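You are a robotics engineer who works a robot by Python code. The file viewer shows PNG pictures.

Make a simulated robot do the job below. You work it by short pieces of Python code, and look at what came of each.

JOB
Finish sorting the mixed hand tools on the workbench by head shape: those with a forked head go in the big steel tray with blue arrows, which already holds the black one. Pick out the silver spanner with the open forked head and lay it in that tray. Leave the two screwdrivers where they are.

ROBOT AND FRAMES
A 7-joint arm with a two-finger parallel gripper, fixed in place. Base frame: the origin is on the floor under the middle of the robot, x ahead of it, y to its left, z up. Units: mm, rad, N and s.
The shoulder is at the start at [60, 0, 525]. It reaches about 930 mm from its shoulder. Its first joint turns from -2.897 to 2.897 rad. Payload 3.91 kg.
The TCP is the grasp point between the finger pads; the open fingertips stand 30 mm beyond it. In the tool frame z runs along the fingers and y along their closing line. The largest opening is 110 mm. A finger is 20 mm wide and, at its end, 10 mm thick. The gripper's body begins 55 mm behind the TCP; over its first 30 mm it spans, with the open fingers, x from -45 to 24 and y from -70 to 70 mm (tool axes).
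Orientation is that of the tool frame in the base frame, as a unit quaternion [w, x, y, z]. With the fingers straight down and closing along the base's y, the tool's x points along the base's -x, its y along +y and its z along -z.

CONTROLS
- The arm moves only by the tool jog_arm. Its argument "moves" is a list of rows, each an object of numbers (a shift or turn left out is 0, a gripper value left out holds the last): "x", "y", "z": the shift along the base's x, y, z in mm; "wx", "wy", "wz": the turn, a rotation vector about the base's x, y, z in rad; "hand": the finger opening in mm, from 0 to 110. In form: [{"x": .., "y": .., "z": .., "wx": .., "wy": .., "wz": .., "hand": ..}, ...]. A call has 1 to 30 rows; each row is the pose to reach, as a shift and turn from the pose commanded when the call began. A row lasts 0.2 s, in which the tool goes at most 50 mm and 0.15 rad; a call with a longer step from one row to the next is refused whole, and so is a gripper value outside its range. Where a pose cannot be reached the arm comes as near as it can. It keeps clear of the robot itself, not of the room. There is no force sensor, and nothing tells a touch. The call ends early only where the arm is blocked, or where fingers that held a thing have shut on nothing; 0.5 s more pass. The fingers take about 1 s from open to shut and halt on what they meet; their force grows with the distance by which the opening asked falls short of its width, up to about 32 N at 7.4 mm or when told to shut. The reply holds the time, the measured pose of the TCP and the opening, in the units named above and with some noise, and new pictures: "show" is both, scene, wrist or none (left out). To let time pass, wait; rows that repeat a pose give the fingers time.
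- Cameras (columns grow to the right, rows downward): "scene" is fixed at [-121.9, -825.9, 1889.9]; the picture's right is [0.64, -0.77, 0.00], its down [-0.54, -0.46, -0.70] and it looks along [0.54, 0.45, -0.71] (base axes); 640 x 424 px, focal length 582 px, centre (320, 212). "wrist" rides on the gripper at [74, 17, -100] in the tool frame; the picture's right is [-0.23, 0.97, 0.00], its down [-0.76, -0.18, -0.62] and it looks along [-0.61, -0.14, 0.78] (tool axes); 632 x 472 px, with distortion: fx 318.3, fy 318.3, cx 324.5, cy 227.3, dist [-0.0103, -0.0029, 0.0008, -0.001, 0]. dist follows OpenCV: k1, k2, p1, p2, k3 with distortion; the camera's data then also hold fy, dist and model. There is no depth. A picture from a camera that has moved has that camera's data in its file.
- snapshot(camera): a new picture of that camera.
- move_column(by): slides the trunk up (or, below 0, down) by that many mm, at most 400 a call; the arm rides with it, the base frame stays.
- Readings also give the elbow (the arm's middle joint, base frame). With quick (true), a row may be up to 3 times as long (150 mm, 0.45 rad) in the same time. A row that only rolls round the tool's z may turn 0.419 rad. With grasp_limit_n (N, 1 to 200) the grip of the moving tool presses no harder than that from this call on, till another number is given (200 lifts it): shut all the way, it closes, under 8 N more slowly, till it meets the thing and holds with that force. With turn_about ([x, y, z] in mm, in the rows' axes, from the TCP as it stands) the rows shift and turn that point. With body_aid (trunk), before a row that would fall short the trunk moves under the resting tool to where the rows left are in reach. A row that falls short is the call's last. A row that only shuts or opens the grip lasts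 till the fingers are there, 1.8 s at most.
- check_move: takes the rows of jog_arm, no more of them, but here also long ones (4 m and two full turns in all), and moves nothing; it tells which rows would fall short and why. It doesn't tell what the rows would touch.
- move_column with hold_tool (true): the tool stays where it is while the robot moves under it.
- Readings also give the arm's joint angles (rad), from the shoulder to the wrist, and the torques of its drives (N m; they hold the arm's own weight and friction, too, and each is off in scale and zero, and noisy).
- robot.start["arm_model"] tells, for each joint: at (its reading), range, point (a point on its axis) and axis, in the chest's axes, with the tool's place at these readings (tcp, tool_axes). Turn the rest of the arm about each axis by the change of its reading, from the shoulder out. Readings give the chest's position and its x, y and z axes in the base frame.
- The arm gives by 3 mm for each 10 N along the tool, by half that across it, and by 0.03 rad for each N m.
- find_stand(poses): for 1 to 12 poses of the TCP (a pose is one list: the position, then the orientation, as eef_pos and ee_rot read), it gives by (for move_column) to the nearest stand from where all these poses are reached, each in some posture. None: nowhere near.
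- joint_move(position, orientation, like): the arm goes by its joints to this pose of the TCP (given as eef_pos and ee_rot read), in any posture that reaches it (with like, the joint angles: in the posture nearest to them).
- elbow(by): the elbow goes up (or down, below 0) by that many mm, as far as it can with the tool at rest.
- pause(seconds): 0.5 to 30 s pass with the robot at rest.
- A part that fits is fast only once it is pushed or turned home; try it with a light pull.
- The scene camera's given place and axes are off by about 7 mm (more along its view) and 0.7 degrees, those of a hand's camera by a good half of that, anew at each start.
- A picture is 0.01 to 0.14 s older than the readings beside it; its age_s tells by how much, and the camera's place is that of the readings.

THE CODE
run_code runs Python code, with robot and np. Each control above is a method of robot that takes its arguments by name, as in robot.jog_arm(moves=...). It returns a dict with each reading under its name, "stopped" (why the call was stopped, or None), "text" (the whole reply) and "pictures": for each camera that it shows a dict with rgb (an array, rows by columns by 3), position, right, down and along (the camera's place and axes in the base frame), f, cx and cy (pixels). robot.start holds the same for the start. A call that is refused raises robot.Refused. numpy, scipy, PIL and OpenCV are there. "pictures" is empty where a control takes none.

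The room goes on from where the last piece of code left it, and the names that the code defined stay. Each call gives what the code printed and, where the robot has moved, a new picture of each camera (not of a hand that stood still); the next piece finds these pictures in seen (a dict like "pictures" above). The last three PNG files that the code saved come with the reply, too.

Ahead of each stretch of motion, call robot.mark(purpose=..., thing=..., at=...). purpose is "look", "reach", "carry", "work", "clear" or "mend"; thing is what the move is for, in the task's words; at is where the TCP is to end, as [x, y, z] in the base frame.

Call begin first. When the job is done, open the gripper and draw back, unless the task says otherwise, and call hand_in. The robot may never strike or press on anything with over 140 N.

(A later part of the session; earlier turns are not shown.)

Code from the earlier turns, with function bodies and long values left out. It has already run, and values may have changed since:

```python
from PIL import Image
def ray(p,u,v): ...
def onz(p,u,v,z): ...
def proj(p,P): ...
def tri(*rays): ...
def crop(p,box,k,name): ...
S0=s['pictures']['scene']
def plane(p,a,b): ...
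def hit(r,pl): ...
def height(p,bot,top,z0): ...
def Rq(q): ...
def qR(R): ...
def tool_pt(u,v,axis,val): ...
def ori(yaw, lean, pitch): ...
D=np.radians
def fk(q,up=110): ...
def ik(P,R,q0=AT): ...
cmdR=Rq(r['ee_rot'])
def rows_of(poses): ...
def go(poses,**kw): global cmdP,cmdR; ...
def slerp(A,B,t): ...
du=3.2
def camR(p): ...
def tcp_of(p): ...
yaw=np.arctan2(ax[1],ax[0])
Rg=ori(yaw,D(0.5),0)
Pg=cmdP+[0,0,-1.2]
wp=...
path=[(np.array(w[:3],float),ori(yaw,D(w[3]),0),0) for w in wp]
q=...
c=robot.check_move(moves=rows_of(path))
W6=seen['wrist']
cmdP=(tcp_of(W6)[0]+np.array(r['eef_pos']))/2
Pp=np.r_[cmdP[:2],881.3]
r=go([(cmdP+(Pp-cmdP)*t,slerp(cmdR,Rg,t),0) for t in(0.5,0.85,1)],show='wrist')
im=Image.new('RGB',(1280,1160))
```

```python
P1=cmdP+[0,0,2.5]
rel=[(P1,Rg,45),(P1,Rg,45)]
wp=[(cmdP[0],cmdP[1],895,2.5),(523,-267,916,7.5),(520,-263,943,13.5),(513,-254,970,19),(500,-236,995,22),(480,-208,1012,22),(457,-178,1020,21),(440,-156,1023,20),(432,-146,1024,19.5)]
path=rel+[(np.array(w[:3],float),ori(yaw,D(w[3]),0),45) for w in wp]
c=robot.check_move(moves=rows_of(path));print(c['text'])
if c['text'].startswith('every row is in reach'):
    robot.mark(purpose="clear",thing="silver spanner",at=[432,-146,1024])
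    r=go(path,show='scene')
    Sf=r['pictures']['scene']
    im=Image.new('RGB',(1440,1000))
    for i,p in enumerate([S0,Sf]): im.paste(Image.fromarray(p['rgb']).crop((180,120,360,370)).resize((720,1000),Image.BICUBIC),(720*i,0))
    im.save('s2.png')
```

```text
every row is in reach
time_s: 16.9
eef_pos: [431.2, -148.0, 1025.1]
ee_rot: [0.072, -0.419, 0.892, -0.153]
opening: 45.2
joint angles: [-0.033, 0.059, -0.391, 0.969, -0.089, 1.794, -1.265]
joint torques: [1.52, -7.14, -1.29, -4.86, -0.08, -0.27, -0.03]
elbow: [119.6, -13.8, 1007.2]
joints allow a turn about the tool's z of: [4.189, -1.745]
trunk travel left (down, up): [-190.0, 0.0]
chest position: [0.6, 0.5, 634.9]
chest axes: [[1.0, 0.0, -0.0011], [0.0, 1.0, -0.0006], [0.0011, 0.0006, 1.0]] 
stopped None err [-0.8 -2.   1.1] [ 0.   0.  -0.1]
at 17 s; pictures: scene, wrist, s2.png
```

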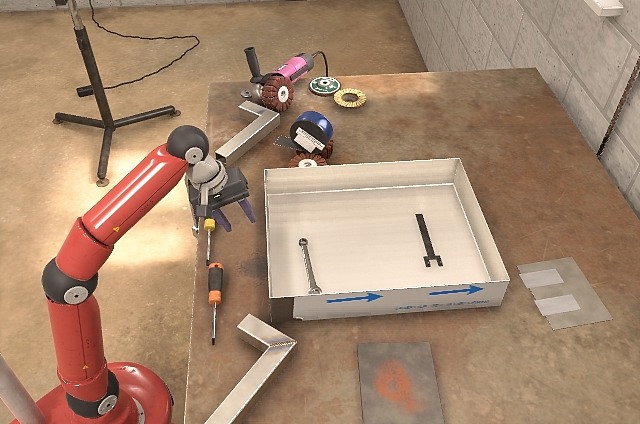

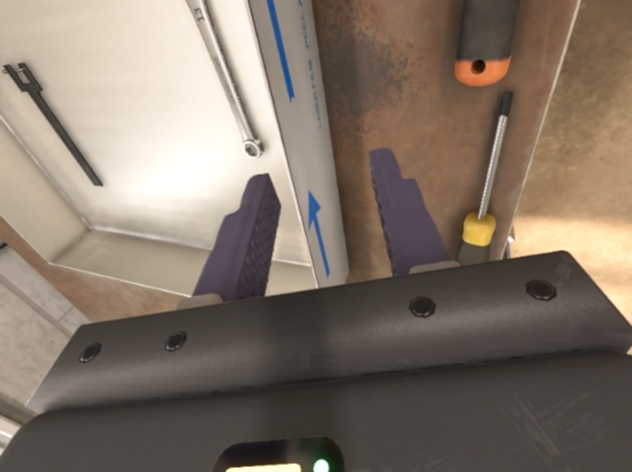

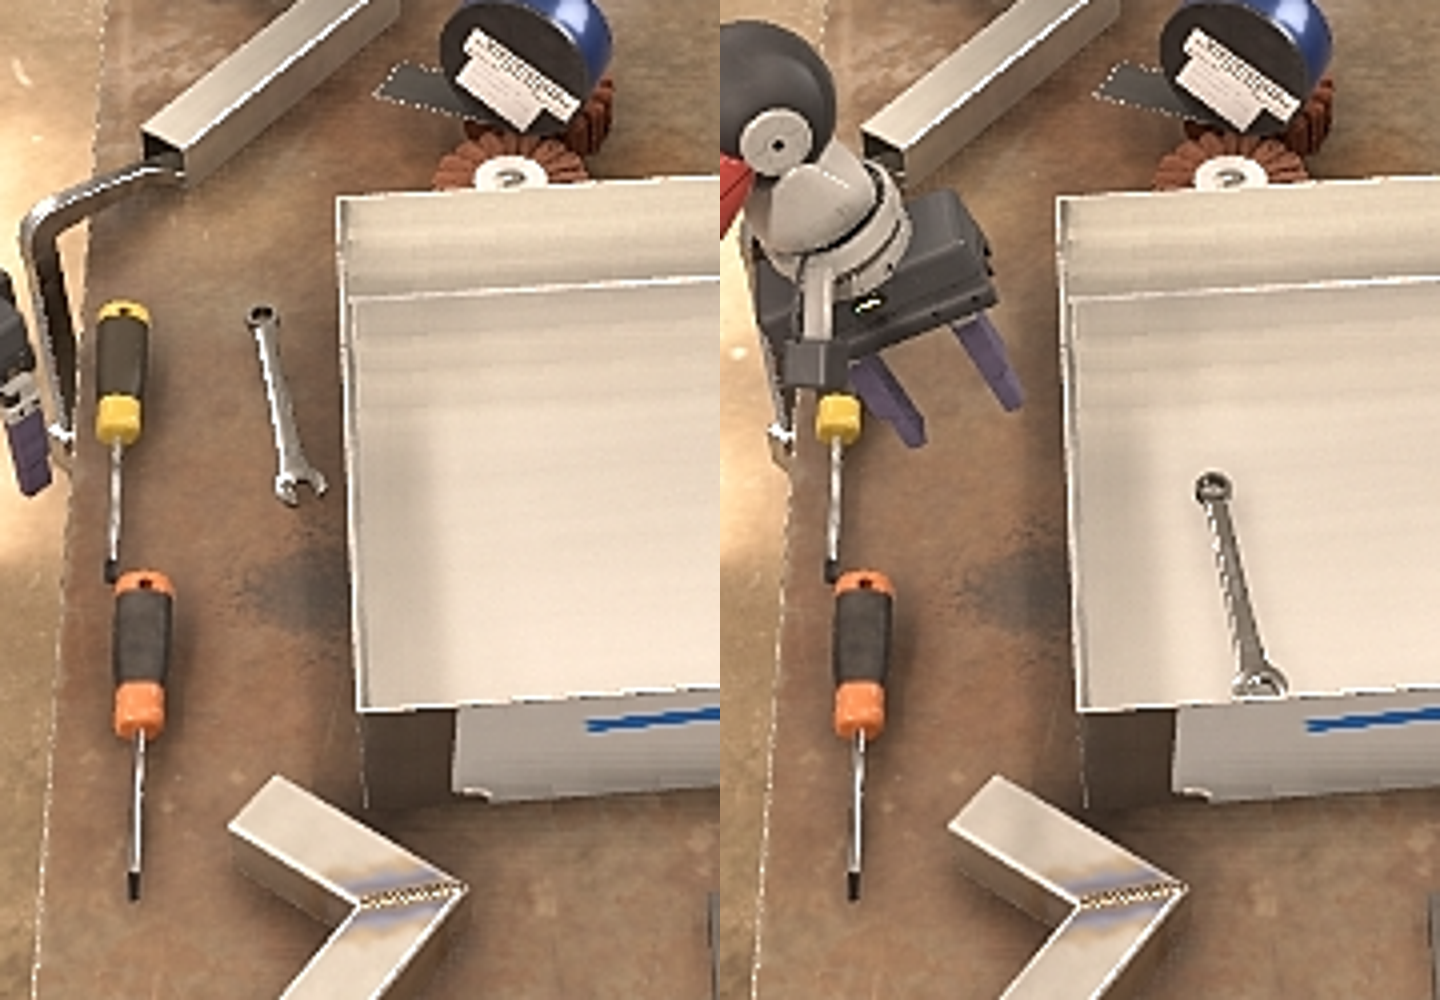

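Request:
hand_in()

```text
Handed in.
```

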